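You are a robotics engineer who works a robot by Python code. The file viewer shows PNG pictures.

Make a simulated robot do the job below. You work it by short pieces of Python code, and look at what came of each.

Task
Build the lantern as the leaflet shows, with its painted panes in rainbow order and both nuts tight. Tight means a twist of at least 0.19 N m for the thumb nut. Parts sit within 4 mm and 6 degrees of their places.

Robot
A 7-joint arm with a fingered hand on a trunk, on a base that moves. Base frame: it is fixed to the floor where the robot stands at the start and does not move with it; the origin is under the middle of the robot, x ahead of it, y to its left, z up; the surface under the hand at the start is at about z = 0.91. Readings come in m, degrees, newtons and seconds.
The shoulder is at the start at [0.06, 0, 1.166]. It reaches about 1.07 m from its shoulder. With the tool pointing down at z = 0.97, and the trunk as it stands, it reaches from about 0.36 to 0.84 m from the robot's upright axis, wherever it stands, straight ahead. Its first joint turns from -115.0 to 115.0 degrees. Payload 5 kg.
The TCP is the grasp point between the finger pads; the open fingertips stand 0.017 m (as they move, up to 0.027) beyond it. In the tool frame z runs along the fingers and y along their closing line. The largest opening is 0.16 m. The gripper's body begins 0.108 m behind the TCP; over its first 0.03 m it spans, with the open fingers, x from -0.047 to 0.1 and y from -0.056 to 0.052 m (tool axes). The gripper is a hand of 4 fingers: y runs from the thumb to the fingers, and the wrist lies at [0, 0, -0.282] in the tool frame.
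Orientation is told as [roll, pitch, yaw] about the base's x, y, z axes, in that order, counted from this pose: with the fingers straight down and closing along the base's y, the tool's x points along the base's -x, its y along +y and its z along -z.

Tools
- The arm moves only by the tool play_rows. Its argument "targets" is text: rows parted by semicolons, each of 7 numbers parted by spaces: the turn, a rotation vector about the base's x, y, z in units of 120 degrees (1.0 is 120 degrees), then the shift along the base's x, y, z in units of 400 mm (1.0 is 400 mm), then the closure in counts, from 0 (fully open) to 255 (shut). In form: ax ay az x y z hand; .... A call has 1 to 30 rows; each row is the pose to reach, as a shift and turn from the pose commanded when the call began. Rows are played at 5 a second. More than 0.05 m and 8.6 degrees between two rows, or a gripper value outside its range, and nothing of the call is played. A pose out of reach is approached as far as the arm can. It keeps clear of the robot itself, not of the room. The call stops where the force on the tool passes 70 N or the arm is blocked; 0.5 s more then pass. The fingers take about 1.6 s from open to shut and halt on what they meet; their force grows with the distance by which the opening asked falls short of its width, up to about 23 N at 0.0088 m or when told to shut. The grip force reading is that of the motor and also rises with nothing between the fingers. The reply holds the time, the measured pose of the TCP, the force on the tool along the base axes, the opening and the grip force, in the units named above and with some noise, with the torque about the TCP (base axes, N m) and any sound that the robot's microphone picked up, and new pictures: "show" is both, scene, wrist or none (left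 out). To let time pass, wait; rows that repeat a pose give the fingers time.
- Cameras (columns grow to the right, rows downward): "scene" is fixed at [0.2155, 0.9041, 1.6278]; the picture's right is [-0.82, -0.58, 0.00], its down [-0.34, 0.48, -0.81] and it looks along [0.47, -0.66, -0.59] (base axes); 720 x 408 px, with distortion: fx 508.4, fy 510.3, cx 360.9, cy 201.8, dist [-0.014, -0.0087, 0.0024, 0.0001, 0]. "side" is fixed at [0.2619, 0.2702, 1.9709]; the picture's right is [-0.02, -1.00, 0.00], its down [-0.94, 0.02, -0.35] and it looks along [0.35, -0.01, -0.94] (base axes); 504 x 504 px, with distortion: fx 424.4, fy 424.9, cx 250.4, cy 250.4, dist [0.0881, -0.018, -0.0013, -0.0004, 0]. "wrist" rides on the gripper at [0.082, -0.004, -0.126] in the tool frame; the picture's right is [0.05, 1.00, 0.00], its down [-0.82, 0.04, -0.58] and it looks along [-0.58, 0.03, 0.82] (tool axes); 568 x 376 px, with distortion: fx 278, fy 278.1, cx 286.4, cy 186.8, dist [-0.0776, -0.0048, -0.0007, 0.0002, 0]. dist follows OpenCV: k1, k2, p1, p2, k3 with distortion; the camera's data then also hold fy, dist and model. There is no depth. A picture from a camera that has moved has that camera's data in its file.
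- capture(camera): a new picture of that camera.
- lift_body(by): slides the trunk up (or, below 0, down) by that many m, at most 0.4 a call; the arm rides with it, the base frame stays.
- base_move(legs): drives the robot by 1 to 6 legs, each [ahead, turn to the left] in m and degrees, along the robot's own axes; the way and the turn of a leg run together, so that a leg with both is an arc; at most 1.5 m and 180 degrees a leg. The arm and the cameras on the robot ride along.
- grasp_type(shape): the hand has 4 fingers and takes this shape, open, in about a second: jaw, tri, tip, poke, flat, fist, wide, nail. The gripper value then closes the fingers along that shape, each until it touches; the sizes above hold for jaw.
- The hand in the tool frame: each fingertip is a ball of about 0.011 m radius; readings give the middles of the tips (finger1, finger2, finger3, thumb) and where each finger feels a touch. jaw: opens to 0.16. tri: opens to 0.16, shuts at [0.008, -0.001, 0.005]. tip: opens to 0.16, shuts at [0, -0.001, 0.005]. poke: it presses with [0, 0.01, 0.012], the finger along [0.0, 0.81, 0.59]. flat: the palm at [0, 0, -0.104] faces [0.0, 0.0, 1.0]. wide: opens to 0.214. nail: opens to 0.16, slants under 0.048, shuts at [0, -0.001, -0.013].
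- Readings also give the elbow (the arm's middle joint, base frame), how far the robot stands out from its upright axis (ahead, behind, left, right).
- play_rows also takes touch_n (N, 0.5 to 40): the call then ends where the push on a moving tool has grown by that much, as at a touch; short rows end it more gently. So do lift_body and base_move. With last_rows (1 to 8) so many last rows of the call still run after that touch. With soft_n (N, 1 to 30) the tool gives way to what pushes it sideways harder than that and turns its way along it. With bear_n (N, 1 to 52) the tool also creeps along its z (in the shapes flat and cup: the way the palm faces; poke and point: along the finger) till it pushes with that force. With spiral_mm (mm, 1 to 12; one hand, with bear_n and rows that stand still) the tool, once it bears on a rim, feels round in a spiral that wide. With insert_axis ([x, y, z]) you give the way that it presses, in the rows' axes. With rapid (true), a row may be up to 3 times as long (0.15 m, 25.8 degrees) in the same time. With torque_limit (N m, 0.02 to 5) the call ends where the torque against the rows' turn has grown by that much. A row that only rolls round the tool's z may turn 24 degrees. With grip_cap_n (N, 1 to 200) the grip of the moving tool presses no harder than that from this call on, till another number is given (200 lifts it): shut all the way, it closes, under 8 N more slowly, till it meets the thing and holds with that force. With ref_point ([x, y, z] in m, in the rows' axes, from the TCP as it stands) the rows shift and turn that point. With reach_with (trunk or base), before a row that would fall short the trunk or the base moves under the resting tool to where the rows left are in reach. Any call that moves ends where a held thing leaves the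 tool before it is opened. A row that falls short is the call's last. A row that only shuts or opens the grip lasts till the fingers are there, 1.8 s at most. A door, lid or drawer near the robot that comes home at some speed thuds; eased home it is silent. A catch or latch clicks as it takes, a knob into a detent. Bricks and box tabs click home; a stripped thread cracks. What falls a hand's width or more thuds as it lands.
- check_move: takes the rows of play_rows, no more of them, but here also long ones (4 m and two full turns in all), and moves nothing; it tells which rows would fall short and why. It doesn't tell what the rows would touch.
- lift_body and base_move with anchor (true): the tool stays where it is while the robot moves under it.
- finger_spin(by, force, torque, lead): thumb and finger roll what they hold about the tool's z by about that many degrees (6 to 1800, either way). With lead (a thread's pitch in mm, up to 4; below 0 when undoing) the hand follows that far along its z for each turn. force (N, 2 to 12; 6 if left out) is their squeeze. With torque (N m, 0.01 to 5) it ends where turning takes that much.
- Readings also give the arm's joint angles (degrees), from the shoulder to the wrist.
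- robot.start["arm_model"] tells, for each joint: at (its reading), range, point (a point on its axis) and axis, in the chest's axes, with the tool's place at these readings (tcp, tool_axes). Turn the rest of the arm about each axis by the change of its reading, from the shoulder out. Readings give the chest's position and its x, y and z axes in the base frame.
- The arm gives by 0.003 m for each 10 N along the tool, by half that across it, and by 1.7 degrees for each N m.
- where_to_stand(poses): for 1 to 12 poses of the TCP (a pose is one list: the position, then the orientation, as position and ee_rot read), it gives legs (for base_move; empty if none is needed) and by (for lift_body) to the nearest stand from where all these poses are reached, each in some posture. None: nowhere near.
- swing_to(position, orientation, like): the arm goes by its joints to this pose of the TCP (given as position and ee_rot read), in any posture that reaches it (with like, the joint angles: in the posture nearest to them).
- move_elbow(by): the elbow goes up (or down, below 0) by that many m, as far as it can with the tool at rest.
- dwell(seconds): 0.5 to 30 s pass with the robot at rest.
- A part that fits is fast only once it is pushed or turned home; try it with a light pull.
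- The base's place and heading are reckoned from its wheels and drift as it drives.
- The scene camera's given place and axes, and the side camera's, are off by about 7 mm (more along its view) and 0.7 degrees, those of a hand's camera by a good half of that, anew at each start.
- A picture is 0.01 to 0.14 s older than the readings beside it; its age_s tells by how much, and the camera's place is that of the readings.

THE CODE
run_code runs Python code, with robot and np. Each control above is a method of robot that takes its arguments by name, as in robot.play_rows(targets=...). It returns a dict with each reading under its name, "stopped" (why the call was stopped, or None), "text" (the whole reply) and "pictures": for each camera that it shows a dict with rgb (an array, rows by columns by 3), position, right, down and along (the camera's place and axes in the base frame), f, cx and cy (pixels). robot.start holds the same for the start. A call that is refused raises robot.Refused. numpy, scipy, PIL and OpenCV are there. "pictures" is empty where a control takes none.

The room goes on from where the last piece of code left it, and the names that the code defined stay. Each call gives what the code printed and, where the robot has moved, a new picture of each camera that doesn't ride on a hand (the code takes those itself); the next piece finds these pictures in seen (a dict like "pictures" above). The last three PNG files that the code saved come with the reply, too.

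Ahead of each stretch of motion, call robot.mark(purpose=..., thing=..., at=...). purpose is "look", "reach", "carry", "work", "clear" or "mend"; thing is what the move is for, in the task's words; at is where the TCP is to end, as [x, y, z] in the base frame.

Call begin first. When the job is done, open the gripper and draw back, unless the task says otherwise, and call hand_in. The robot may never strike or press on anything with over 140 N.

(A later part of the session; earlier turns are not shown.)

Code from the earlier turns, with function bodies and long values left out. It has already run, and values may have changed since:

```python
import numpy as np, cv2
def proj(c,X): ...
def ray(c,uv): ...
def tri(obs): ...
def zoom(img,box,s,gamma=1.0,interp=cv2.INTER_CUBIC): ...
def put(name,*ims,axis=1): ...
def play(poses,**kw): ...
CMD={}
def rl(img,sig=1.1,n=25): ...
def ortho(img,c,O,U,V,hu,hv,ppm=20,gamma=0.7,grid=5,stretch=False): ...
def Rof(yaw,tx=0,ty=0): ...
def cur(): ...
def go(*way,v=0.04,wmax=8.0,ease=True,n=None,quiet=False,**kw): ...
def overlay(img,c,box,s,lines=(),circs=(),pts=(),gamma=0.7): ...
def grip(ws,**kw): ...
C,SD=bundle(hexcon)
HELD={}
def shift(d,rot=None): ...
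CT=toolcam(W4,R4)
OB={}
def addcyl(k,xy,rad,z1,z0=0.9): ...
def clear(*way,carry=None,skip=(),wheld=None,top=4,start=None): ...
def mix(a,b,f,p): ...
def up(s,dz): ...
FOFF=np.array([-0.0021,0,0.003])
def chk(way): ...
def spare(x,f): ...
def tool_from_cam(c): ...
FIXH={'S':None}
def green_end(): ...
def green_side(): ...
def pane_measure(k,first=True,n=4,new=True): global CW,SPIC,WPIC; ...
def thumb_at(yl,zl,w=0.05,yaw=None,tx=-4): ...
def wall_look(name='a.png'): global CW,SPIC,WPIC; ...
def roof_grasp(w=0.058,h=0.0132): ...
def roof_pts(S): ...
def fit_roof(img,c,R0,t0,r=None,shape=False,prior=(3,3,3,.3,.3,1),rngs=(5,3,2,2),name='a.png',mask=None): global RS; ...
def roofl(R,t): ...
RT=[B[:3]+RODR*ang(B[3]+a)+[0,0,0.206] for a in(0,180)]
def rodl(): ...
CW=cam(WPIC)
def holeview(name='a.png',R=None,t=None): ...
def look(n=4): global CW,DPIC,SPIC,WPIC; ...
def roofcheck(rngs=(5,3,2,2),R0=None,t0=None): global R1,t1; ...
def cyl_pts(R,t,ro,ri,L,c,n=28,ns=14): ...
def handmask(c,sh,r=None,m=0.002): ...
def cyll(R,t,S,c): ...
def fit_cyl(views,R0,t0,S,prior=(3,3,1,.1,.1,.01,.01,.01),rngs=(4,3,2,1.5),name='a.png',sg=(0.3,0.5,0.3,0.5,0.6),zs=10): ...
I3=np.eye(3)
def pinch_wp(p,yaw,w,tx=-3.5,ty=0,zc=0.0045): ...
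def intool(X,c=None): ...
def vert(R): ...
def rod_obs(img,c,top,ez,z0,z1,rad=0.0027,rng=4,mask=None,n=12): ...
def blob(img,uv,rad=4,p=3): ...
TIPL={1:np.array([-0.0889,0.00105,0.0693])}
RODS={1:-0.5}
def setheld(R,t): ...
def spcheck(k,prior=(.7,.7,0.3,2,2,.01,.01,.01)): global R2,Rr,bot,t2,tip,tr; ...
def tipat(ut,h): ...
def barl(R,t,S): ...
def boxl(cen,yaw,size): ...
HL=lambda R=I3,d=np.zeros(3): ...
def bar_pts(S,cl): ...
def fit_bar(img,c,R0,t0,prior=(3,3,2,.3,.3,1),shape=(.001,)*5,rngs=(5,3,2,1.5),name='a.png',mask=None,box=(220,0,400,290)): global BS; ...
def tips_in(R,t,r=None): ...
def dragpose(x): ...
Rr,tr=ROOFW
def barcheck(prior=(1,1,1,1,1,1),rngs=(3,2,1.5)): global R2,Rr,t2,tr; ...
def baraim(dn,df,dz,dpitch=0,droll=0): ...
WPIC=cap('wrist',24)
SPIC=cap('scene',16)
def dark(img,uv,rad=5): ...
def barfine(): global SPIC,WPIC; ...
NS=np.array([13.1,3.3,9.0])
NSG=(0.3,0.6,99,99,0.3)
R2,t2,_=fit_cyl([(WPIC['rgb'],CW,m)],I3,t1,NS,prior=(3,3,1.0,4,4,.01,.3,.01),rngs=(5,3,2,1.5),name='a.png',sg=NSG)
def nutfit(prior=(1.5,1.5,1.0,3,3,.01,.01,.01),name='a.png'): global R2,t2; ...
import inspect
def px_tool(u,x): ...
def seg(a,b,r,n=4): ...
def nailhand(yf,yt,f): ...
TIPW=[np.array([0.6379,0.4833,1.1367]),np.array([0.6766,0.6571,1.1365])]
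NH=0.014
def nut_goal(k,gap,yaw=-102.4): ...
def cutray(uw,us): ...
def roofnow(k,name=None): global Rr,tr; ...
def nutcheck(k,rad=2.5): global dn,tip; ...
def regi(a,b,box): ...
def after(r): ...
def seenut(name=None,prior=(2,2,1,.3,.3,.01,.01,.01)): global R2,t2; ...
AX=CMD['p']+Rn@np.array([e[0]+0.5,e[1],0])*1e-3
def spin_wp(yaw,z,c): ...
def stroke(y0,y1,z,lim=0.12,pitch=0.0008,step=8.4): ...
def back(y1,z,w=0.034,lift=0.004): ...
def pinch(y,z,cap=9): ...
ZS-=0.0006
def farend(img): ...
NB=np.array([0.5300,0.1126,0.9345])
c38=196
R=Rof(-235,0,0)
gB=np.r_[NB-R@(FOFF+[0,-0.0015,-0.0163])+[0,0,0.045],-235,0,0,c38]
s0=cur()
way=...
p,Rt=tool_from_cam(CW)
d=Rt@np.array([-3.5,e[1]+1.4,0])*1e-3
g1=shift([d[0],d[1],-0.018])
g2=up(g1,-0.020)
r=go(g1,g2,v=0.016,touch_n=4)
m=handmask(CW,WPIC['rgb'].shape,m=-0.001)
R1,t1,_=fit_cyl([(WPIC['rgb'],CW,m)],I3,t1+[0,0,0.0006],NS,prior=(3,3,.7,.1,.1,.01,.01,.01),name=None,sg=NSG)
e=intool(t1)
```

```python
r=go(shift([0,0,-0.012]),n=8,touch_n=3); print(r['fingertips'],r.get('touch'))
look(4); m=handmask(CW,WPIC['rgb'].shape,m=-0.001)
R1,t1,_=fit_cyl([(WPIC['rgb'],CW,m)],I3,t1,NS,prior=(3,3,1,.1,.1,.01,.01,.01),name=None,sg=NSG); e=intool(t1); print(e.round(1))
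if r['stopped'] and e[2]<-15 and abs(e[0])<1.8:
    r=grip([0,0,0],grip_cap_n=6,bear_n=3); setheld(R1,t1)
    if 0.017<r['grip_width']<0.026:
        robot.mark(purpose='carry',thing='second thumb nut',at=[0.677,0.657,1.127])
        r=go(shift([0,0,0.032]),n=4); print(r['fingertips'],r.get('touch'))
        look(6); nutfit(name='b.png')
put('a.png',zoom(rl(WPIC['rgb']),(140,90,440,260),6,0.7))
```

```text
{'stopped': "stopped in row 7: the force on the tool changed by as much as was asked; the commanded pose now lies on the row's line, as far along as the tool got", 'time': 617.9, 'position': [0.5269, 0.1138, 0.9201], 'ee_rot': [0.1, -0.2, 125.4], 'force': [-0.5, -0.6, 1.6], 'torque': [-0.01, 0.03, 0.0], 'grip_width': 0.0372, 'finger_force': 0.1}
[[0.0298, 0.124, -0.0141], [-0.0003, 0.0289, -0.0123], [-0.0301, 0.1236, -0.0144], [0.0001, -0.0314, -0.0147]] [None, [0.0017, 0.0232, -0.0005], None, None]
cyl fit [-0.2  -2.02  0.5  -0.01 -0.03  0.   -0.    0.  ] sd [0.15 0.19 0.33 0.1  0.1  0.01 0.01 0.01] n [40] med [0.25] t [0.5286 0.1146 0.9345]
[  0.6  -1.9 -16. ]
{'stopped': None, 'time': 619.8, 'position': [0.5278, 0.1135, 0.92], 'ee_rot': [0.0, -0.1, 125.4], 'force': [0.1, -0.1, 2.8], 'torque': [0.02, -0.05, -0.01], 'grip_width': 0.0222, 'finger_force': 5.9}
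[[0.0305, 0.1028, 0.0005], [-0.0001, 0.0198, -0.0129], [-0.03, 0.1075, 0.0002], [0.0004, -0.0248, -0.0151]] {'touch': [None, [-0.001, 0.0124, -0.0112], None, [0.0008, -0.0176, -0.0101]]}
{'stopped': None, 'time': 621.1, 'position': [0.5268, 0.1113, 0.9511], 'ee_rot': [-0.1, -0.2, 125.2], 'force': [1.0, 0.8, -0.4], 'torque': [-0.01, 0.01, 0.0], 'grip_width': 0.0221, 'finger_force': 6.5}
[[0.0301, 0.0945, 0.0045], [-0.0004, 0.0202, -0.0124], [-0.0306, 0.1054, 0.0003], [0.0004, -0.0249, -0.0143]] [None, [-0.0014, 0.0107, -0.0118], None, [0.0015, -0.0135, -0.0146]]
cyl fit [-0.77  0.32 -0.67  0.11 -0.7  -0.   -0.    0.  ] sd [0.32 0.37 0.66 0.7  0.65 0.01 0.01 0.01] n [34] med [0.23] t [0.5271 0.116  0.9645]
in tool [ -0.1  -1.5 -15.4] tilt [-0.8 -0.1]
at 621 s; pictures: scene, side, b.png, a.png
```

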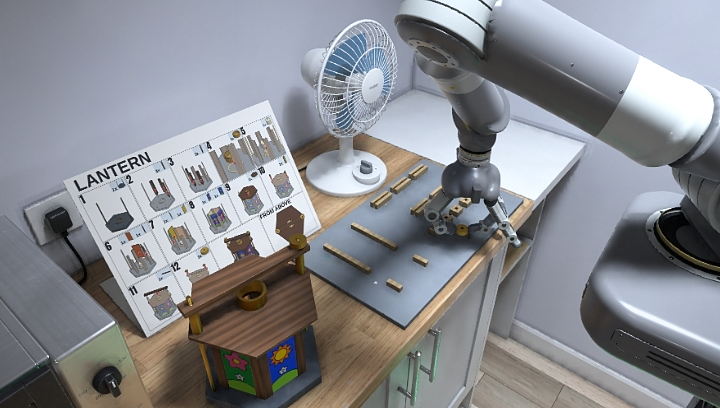

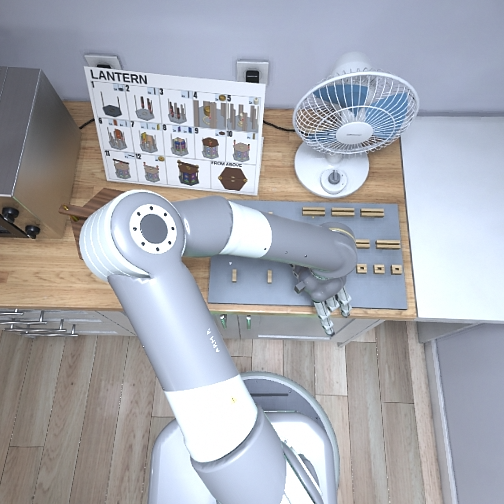

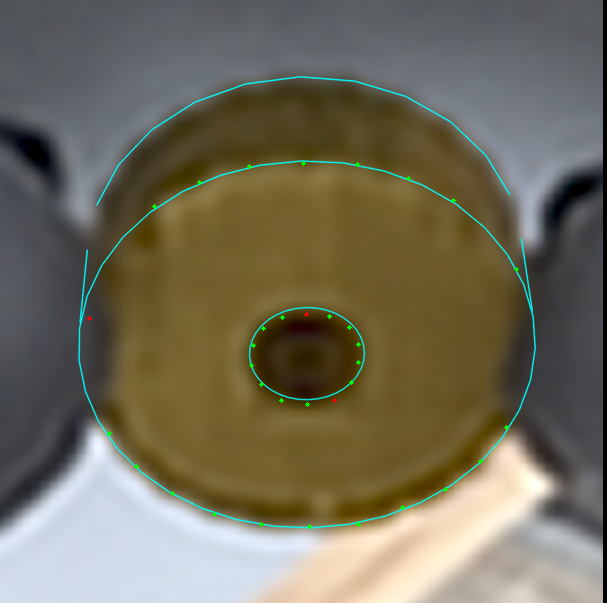

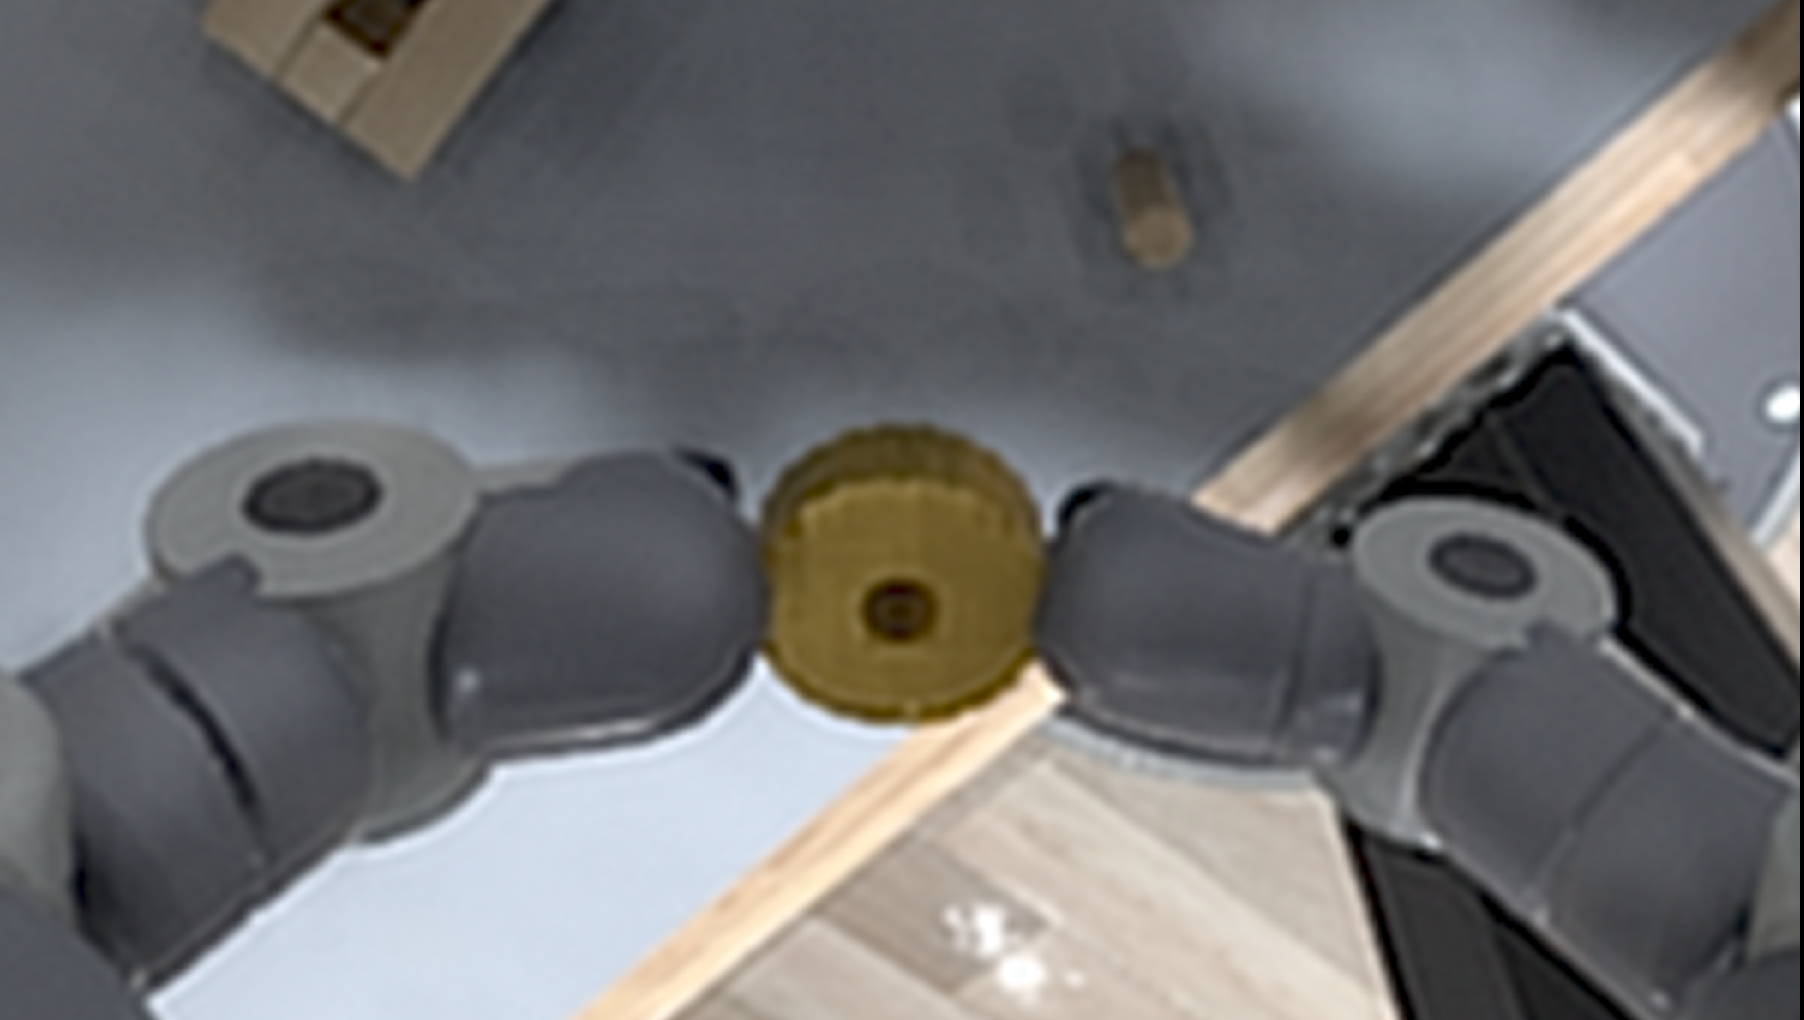

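```python
OB.pop('nutB',None)
FIXH['S']=np.concatenate([nailhand(20,25,1),spare(30,0),spare(-30,0)])
gN=nut_goal(1,0.026,-240); s0=cur()
way=[mix(s0,gN,0.1,[0.529,0.13,1.0]),mix(s0,gN,0.4,[0.545,0.27,1.11]),mix(s0,gN,0.7,[0.580,0.44,1.172]),mix(s0,gN,0.9,[0.635,0.585,1.178]),mix(s0,gN,1,[0.668,0.642,1.172]),gN]
tl=CT['R']@HELD['t']+CT['t']; NUTS=np.array([[*(tl+[0,0,0.007]),0.0148]])
print(gN.round(4)); clear(*way,carry=NUTS,top=8); chk(way)
gl=up(gN,-0.039); g2=gl.copy(); g2[3]=-315
clear(gl,g2,start=gN,top=8,skip=('rod180',)); chk(way+[gl,g2])
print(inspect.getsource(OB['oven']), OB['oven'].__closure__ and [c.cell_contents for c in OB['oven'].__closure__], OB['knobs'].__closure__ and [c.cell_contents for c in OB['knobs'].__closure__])
```

```text
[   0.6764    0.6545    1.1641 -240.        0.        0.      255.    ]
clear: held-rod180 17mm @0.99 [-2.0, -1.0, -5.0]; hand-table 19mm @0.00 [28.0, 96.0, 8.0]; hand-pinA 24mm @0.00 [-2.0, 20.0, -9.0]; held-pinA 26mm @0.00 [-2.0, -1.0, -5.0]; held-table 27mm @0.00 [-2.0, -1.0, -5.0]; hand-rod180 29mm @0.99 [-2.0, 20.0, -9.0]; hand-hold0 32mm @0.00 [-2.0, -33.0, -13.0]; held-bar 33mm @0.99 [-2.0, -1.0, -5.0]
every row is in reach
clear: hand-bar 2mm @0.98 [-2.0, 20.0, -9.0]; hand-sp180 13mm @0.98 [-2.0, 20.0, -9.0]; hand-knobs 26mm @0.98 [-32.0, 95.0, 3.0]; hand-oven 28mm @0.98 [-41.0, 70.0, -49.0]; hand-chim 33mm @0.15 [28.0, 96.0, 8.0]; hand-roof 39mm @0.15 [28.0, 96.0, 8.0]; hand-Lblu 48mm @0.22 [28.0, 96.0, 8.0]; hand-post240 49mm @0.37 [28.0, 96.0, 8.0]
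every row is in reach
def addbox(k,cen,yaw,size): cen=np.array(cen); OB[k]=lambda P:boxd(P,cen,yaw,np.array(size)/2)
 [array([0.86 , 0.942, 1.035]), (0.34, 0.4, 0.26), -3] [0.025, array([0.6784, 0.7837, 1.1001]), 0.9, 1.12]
at 621 s; pictures: scene, side
```

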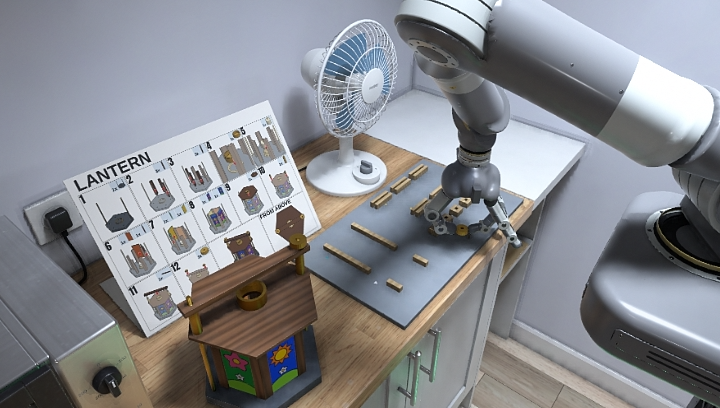

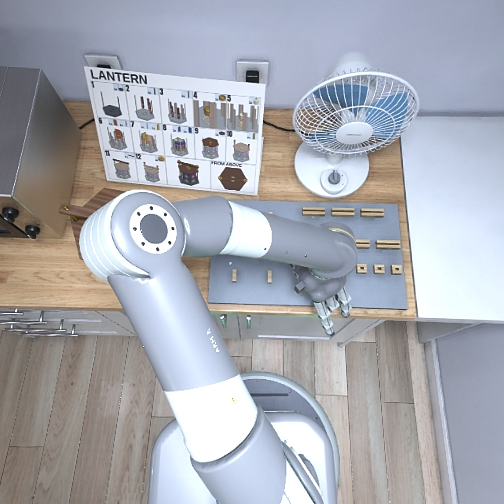

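```python
r=go(*way,v=0.034,ease='soft'); print(r['fingertips'],r.get('touch'),r['joint angles'],r['elbow'])
look(8); nutfit(prior=(1,1,.5,2,2,.01,.01,.01),name=None); roofnow(1,'b.png')
print(proj(CW,Rr@TIPL[1]+tr))
put('a.png',zoom(rl(WPIC['rgb']),(230,100,350,230),10,0.7))
u=proj(C['S'],RT[1]); print(u)
put('c.png',zoom(rl(SPIC['rgb']),(int(u[0])-35,int(u[1])-45,int(u[0])+35,int(u[1])+25),16,0.7))
```

```text
{'stopped': None, 'time': 626.5, 'position': [0.6763, 0.6535, 1.1623], 'ee_rot': [0.2, 0.0, 120.0], 'force': [0.1, -0.4, 0.1], 'torque': [0.01, 0.02, 0.04], 'grip_width': 0.0221, 'finger_force': 5.8}
[[0.0301, 0.0945, 0.0045], [-0.0004, 0.0202, -0.0124], [-0.0306, 0.1054, 0.0003], [0.0004, -0.0249, -0.0143]] [None, [-0.0015, 0.011, -0.012], None, [0.0023, -0.0144, -0.0139]] [-74.1, 67.5, -77.0, 71.5, 31.9, 103.6, 122.8] [0.2902, 0.5814, 1.4561]
cyl fit [ 0.23 -0.07  0.21  1.86  0.89  0.   -0.    0.  ] sd [0.21 0.24 0.42 0.6  0.62 0.01 0.01 0.01] n [34] med [0.26] t [0.6771 0.6552 1.1758]
in tool [  0.1  -1.6 -15.6] tilt [-0.1 -1.7]
roof fit [-1.47  0.16  1.6   0.18  0.2   0.1   0.    0.   -0.    0.    0.  ] sd [0.08 0.09 0.22 0.12 0.12 0.1 ] n 64 med 0.11
roof [ -2.17  -2.04 139.6    0.18   0.2    0.1 ]
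[286.7466 158.8774]
[187.9379 296.5446]
at 626 s; pictures: scene, side, b.png, a.png, c.png
```

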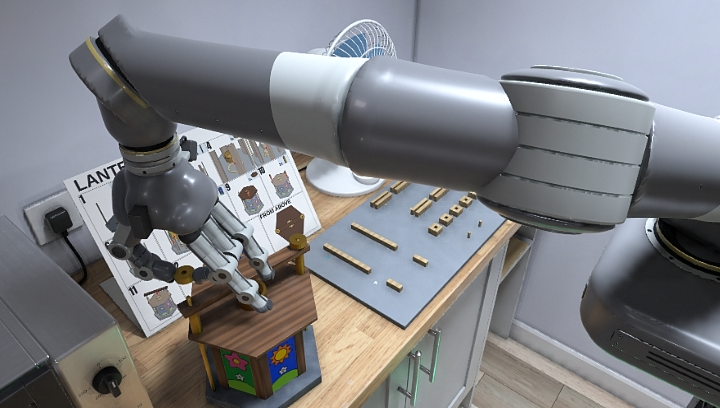

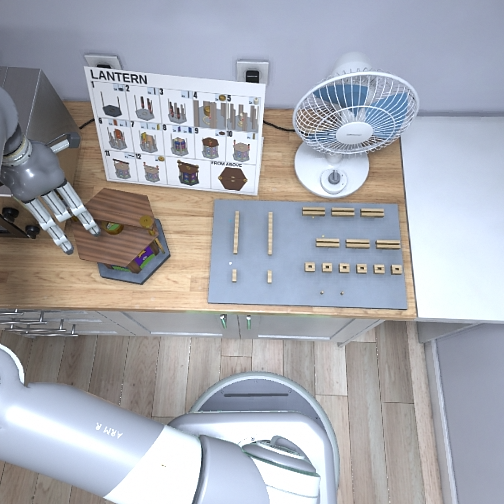

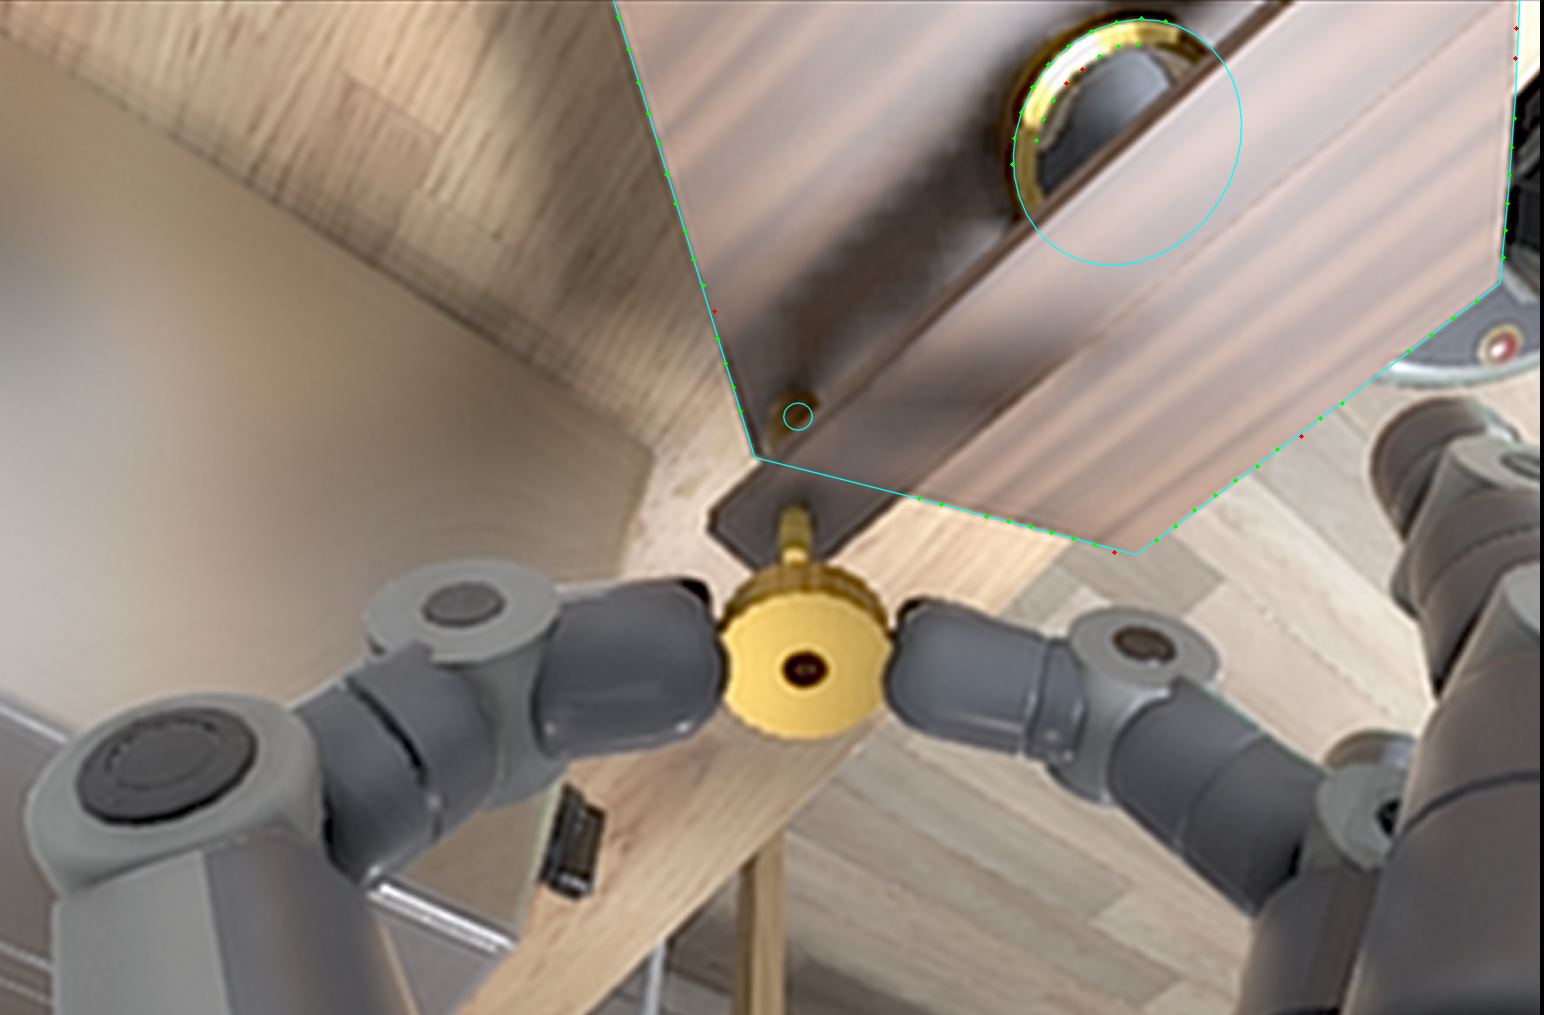

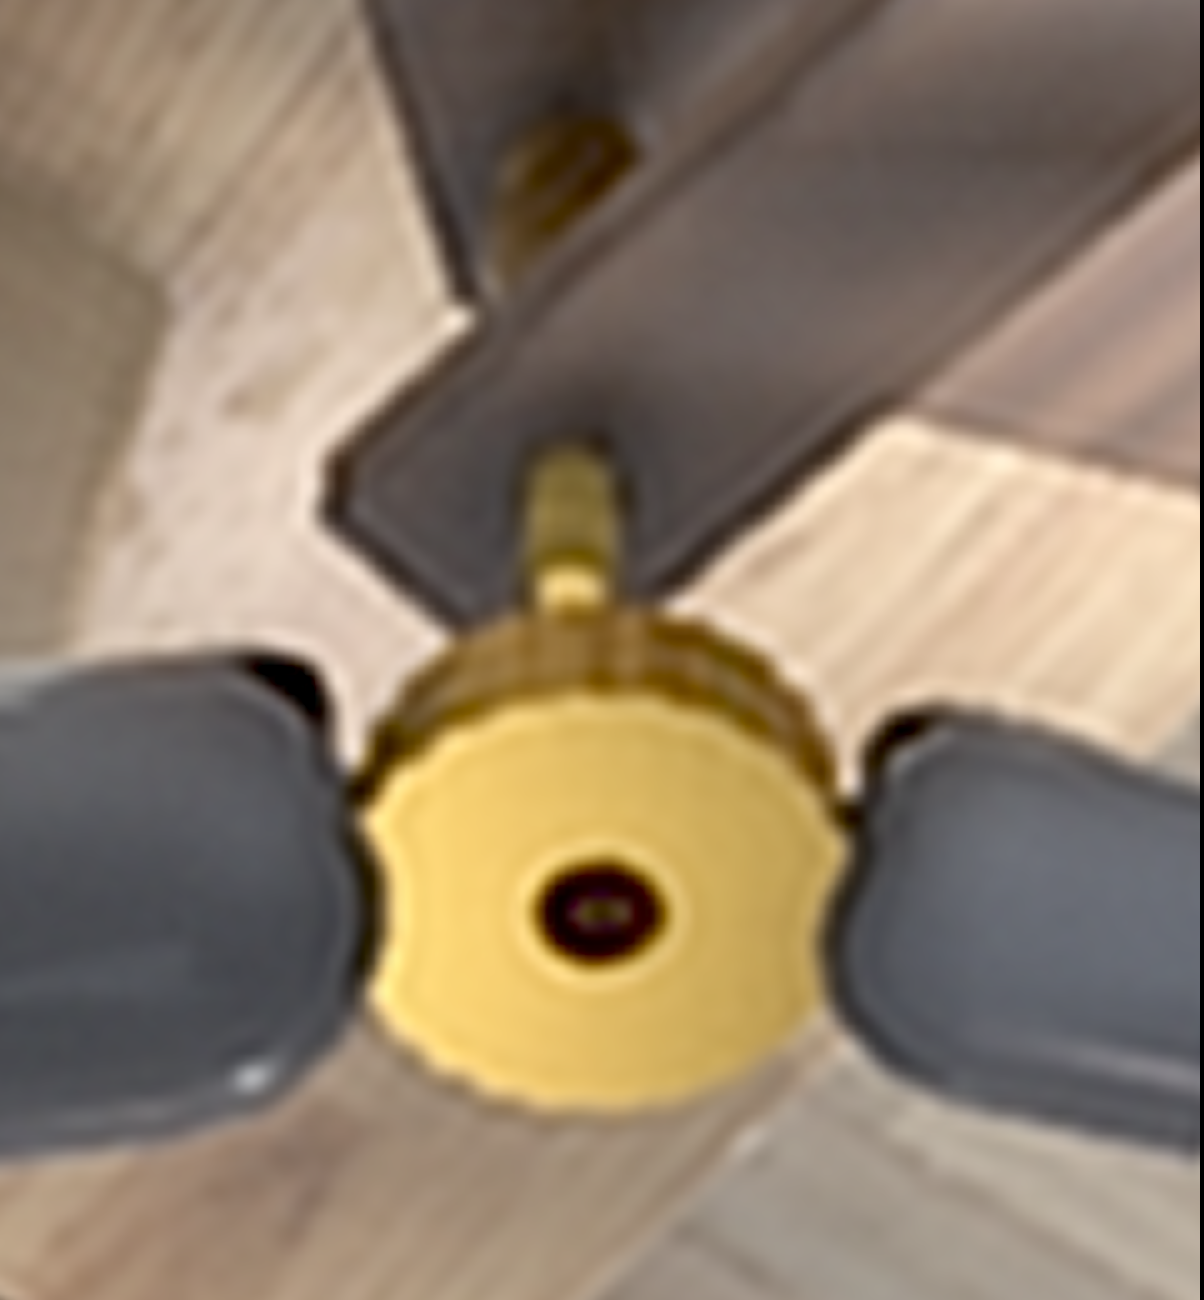

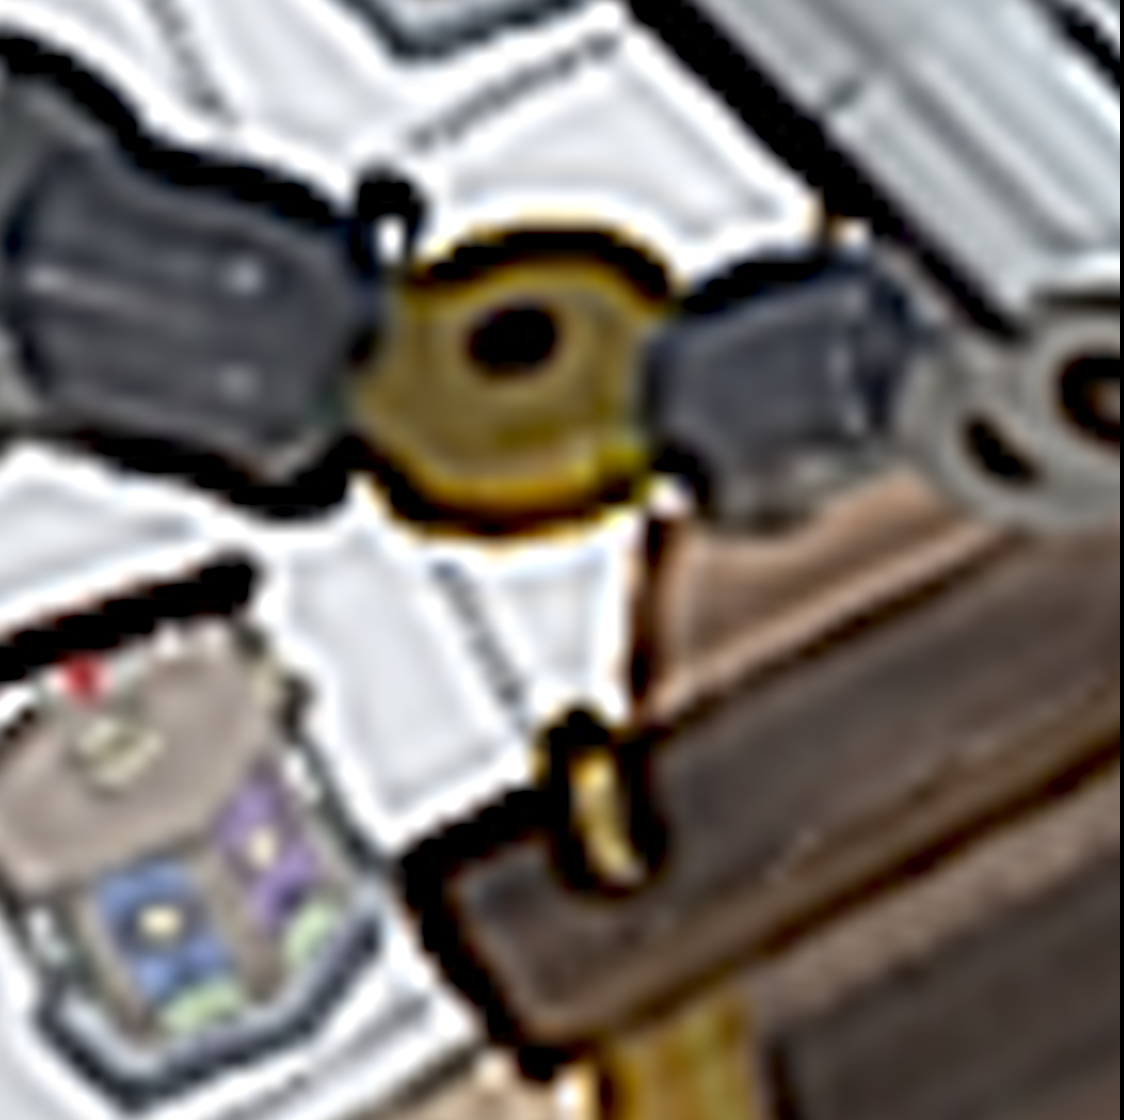

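```python
tip=tipat(np.array([286.7,158.8]),0.0693); TIPL[1]=Rr.T@(tip-tr); print(TIPL[1],'by size',((t2-tip)*1e3).round(2))
us=dark(SPIC['rgb'],(152+511/16-0.5,251+341/16-0.5),3); ub=dark(WPIC['rgb'],proj(CW,t2),7); print(us,ub,proj(CW,t2))
e2=np.cross([0,0,1],C['S']['t']-RT[1]); e2/=np.linalg.norm(e2)
ust=proj(C['S'],RT[1]+e2*RODS[1]*1e-3+[0,0,0.0012])
Xn,en=tri([(CW,ub),(C['S'],us)]); Xt,et=tri([(CW,np.array([286.7,158.8])),(C['S'],ust)])
print(Xn.round(4),en.round(2),Xt.round(4),et.round(2),((Xn-Xt)*1e3).round(2),intool(Xn).round(1),intool(Xt).round(1),intool(t2).round(1),intool(tip).round(1))
put('a.png',ortho(rl(SPIC['rgb']),C['S'],RT[1]+[0,0,0.015],e2*np.sign(e2@C['S']['R'][:,0]),[0,0,1],25,42,ppm=14,grid=5))
```

```text
[-0.089   0.0009  0.0693] by size [ 0.12 -2.87 37.71]
[183.6164 271.8208] [289.4813 190.8544] [289.3473 190.7944]
[0.6778 0.6537 1.178 ] [ 0.4  -0.15 -1.01 -0.02] [0.6769 0.6578 1.1383] [ 0.35 -0.14 -0.75  0.01] [ 0.87 -4.07 39.66] [  1.8  -1.4 -17.8] [-2.3 -2.8 21.9] [  0.1  -1.6 -15.6] [-2.5 -3.  22.1]
at 626 s; pictures: a.png
```

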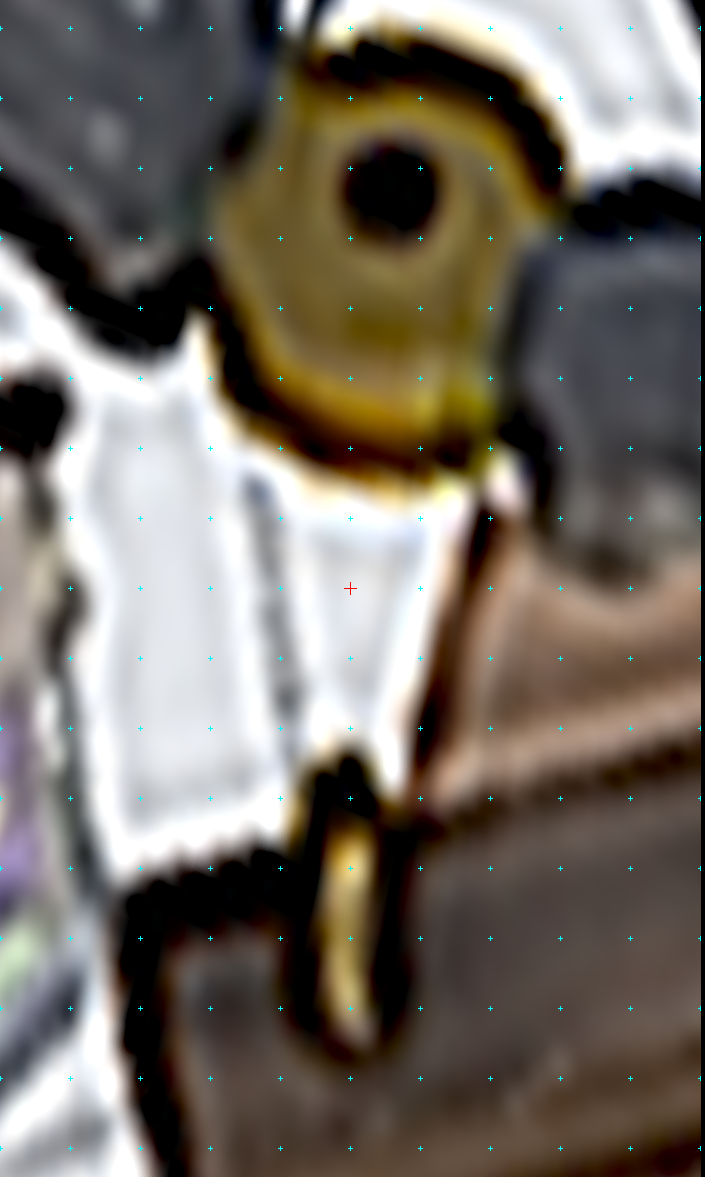

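```python
def nutcheck(k,rad=3):
    global tip,dn
    look(8); nutfit(prior=(.5,.5,.3,1.5,1.5,.01,.01,.01),name=None); roofnow(k)
    tip=Rr@TIPL[k]+tr; bot=t2-NH*R2[:,2]; n=np.cross([0,0,1],C['S']['t']-RT[k]); n/=np.linalg.norm(n); ts=RT[k]+n*RODS[k]*1e-3+[0,0,0.002]
    us=dark(SPIC['rgb'],proj(C['S'],t2-tip+ts+[0,0,0.001]),rad); ds=ray(C['S'],us); n=np.cross([0,0,1],-ds); n/=np.linalg.norm(n)
    es=(C['S']['t']-RT[k])@n*1e3-RODS[k]; dn=(t2-tip)*1e3
    Xn,_=tri([(CW,proj(CW,t2)),(C['S'],us)]); Xt,_=tri([(CW,proj(CW,tip)),(C['S'],proj(C['S'],ts))])
    print('wrist top-tip',dn.round(2),'bottom-tip',((bot-tip)*1e3).round(2),'tri',((Xn-Xt)*1e3).round(2),'along e2 %.2f'%(dn@n),'| scene along',n.round(2),'%.2f'%es)
    put('a.png',ortho(rl(SPIC['rgb']),C['S'],RT[k]+[0,0,0.005],n*np.sign(n@C['S']['R'][:,0]),[0,0,1],25,30,ppm=14,grid=5),overlay(rl(WPIC['rgb']),CW,(245,140,335,225),10,cyll(R2,t2,NS,CW)+[np.array([tip,tip-0.014*Rr[:,2]])],pts=[tip]))
g1=shift([-0.0005,0.0033,-0.010]); g2=up(g1,-0.0105)
r=go(g1,g2,n=6,touch_n=2.5); print(r.get('touch'))
nutcheck(1)
```

```text
{'stopped': None, 'time': 628.1, 'position': [0.6778, 0.657, 1.1418], 'ee_rot': [0.1, 0.0, 120.0], 'force': [0.8, 0.3, -1.1], 'torque': [-0.03, 0.01, -0.03], 'grip_width': 0.0221, 'finger_force': 5.9}
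[None, [-0.0002, 0.0114, -0.0114], None, [0.0018, -0.014, -0.0143]]
cyl fit [ 0.01 -0.03  0.03  0.1  -0.03  0.   -0.    0.  ] sd [0.14 0.14 0.27 0.53 0.58 0.01 0.01 0.01] n [34] med [0.26] t [0.6756 0.6595 1.1555]
in tool [  0.2  -1.6 -15.6] tilt [-0.1 -1.9]
roof fit [-1.91 -1.19  2.01  0.17  0.2   0.09  0.    0.   -0.    0.    0.  ] sd [0.11 0.11 0.21 0.12 0.14 0.11] n 49 med 0.20
roof [ -2.61  -3.39 140.01   0.17   0.2    0.09]
wrist top-tip [-0.22  0.7  17.02] bottom-tip [-0.19  1.16  3.03] tri [ 0.32 -0.13 18.19] along e2 -0.51 | scene along [-0.48 -0.88  0.  ] 0.13
at 628 s; pictures: scene, side, a.png
```

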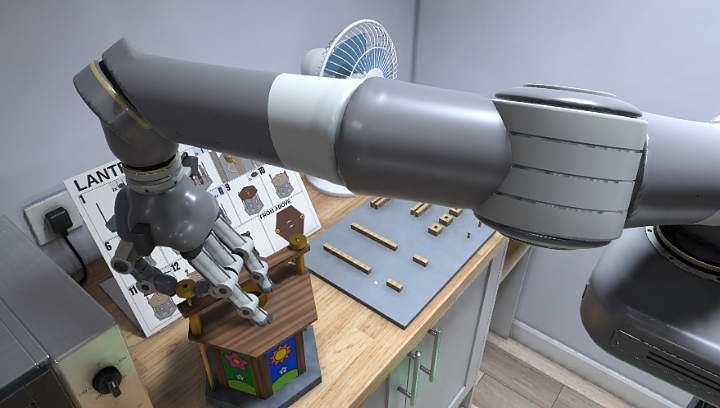

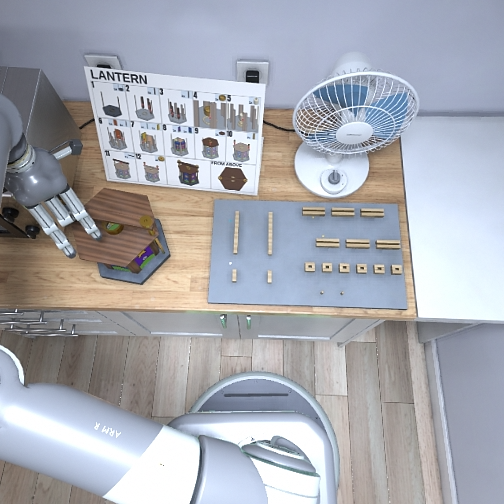

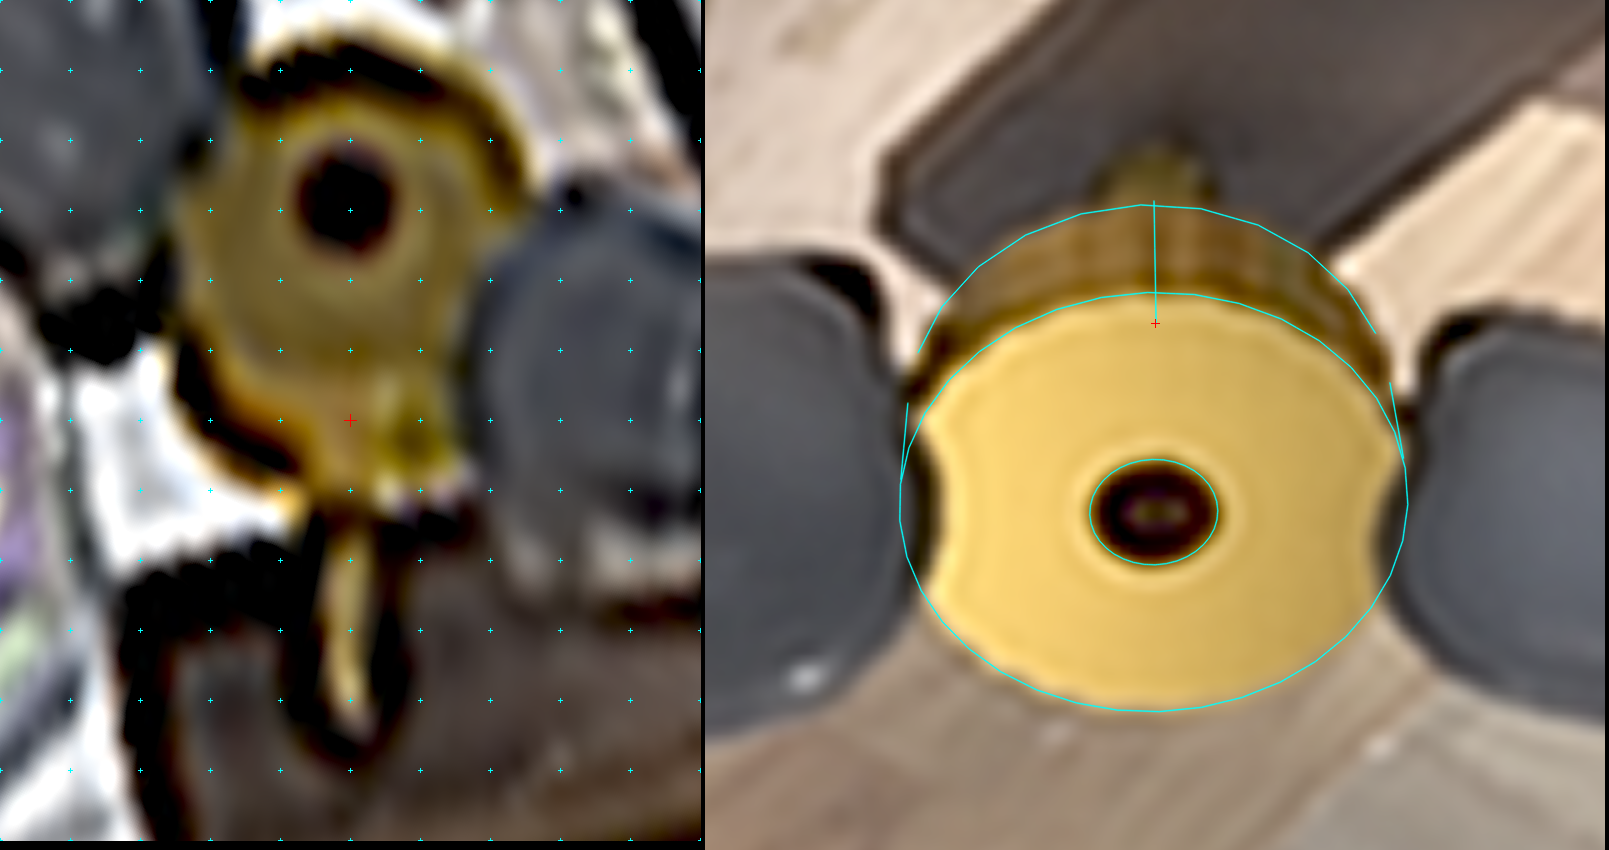

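```python
g1=shift([0,-0.0002,-0.001]); g2=up(g1,-0.018)
r=go(g1,g2,n=17,touch_n=2.2); print(r['fingertips'],r.get('touch'),r.get('sound'))
nutcheck(1)
```

```text
{'stopped': "stopped in row 17: the force on the tool changed by as much as was asked; the commanded pose now lies on the row's line, as far along as the tool got", 'time': 632.2, 'position': [0.6766, 0.6567, 1.1246], 'ee_rot': [0.0, 0.1, 120.0], 'force': [-0.4, 0.1, 1.1], 'torque': [0.02, 0.0, 0.0], 'grip_width': 0.0222, 'finger_force': 5.5}
[[0.0301, 0.0945, 0.0045], [-0.0005, 0.0195, -0.0129], [-0.0306, 0.1054, 0.0003], [-0.0002, -0.0254, -0.0143]] [None, [-0.001, 0.011, -0.0132], None, [0.0018, -0.0133, -0.0147]] None
cyl fit [-0.23  0.03  0.04  0.55  0.13  0.   -0.    0.  ] sd [0.14 0.15 0.27 0.56 0.59 0.01 0.01 0.01] n [33] med [0.18] t [0.6755 0.6599 1.1371]
in tool [  0.   -1.4 -15.7] tilt [-0.1 -2.4]
roof fit [-1.85 -0.76  1.17  0.24  0.13 -0.04  0.    0.   -0.    0.    0.  ] sd [0.1  0.1  0.17 0.11 0.12 0.1 ] n 45 med 0.14
roof [ -2.55  -2.96 139.17   0.24   0.13  -0.04]
wrist top-tip [-0.83  1.19 -0.47] bottom-tip [ -0.81   1.78 -14.46] tri [ 0.09 -0.22  1.8 ] along e2 -0.65 | scene along [-0.48 -0.88  0.  ] 0.26
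at 632 s; pictures: scene, side, a.png
```

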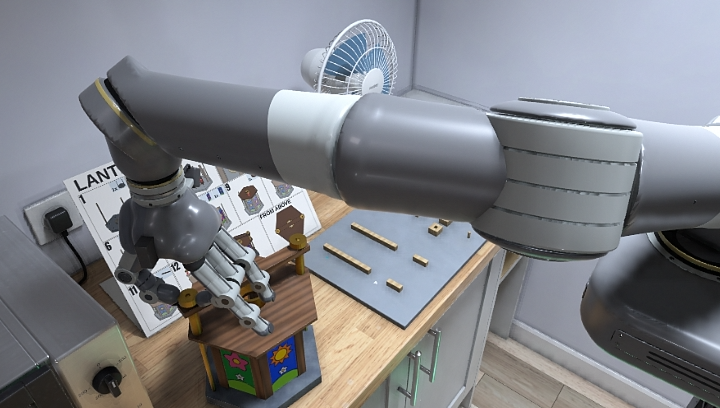

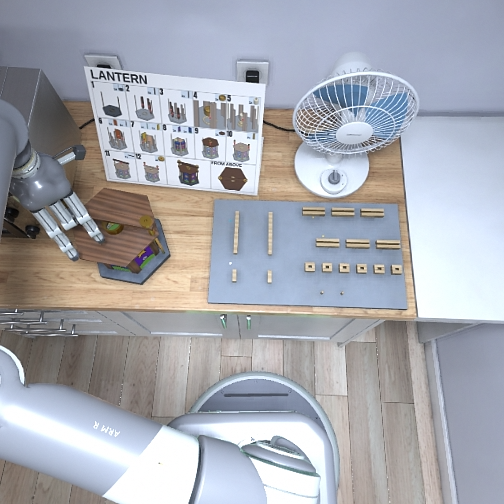

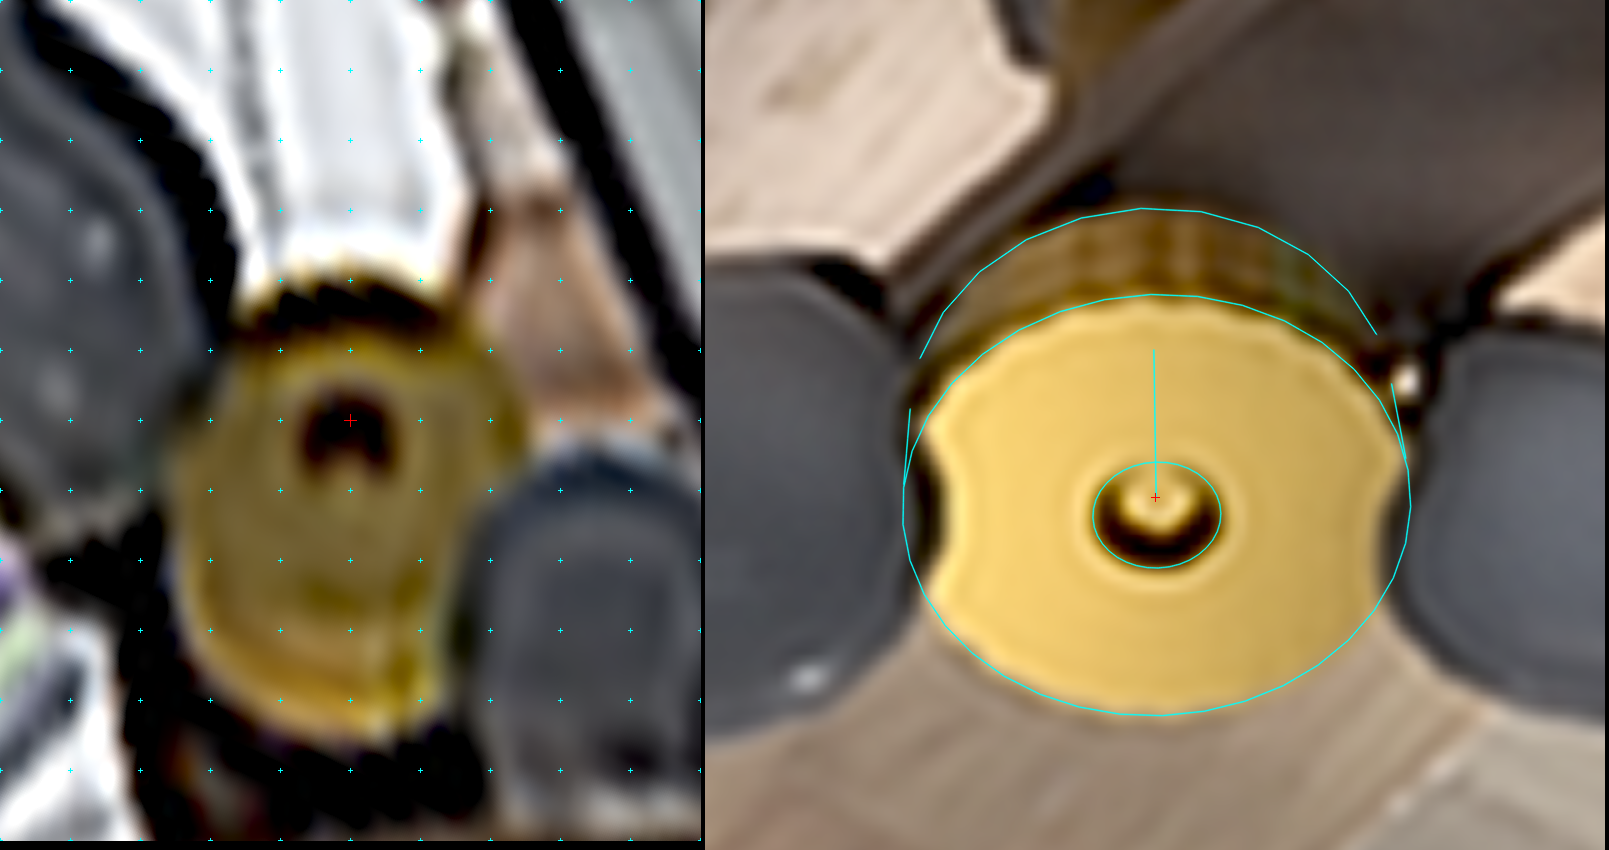

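```python
AX0=AX.copy(); ZS0=ZS
SP={'off':np.array([0.0006,-0.0015,-0.013]),'tx':0.0}
def spin_wp(yaw,z,c): return np.r_[AX[:2]-(Rof(yaw,SP['tx'],0)@SP['off'])[:2],z,yaw,SP['tx'],0,c]
AX=CMD['p']+CMD['R']@SP['off']; ZS=CMD['p'][2]-0.0003; print(AX,ZS,cur())
robot.mark(purpose='work',thing='second thumb nut',at=[0.677,0.657,1.124])
r=stroke(-240,-308,ZS,lim=0.13); TURN=-240-cur()[3]
look(6); e=seenut()
put('a.png',zoom(rl(WPIC['rgb']),(0,0,568,376),2.8,0.7)); put('b.png',zoom(rl(WPIC['rgb']),(230,130,350,230),10,0.7))
```

```text
[0.6782 0.657  1.1376] 1.1243 [   0.6766    0.6567    1.1246 -240.        0.        0.1     255.    ]
{'stopped': None, 'time': 634.5, 'position': [0.6766, 0.6584, 1.1235], 'ee_rot': [0.2, -0.1, 52.0], 'force': [0.9, 0.7, 1.6], 'torque': [0.03, -0.02, 0.02], 'grip_width': 0.0222, 'finger_force': 5.5}
[[0.0301, 0.0945, 0.0045], [-0.0005, 0.0195, -0.0129], [-0.0306, 0.1054, 0.0003], [0.0, -0.0256, -0.0136]] [None, [-0.0012, 0.0107, -0.0123], None, [0.0026, -0.0149, -0.0136]] None [-74.2, 89.2, -104.0, 71.8, 46.7, 130.3, 172.6]
cyl fit [ 0.21  0.05 -0.48  0.01  0.03 -0.    0.    0.  ] sd [0.18 0.28 0.44 0.27 0.28 0.01 0.01 0.01] n [34] med [0.13] t [0.6795 0.6601 1.1367]
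nut in tool [ -0.2  -1.6 -15.2]
at 634 s; pictures: scene, side, a.png, b.png
```

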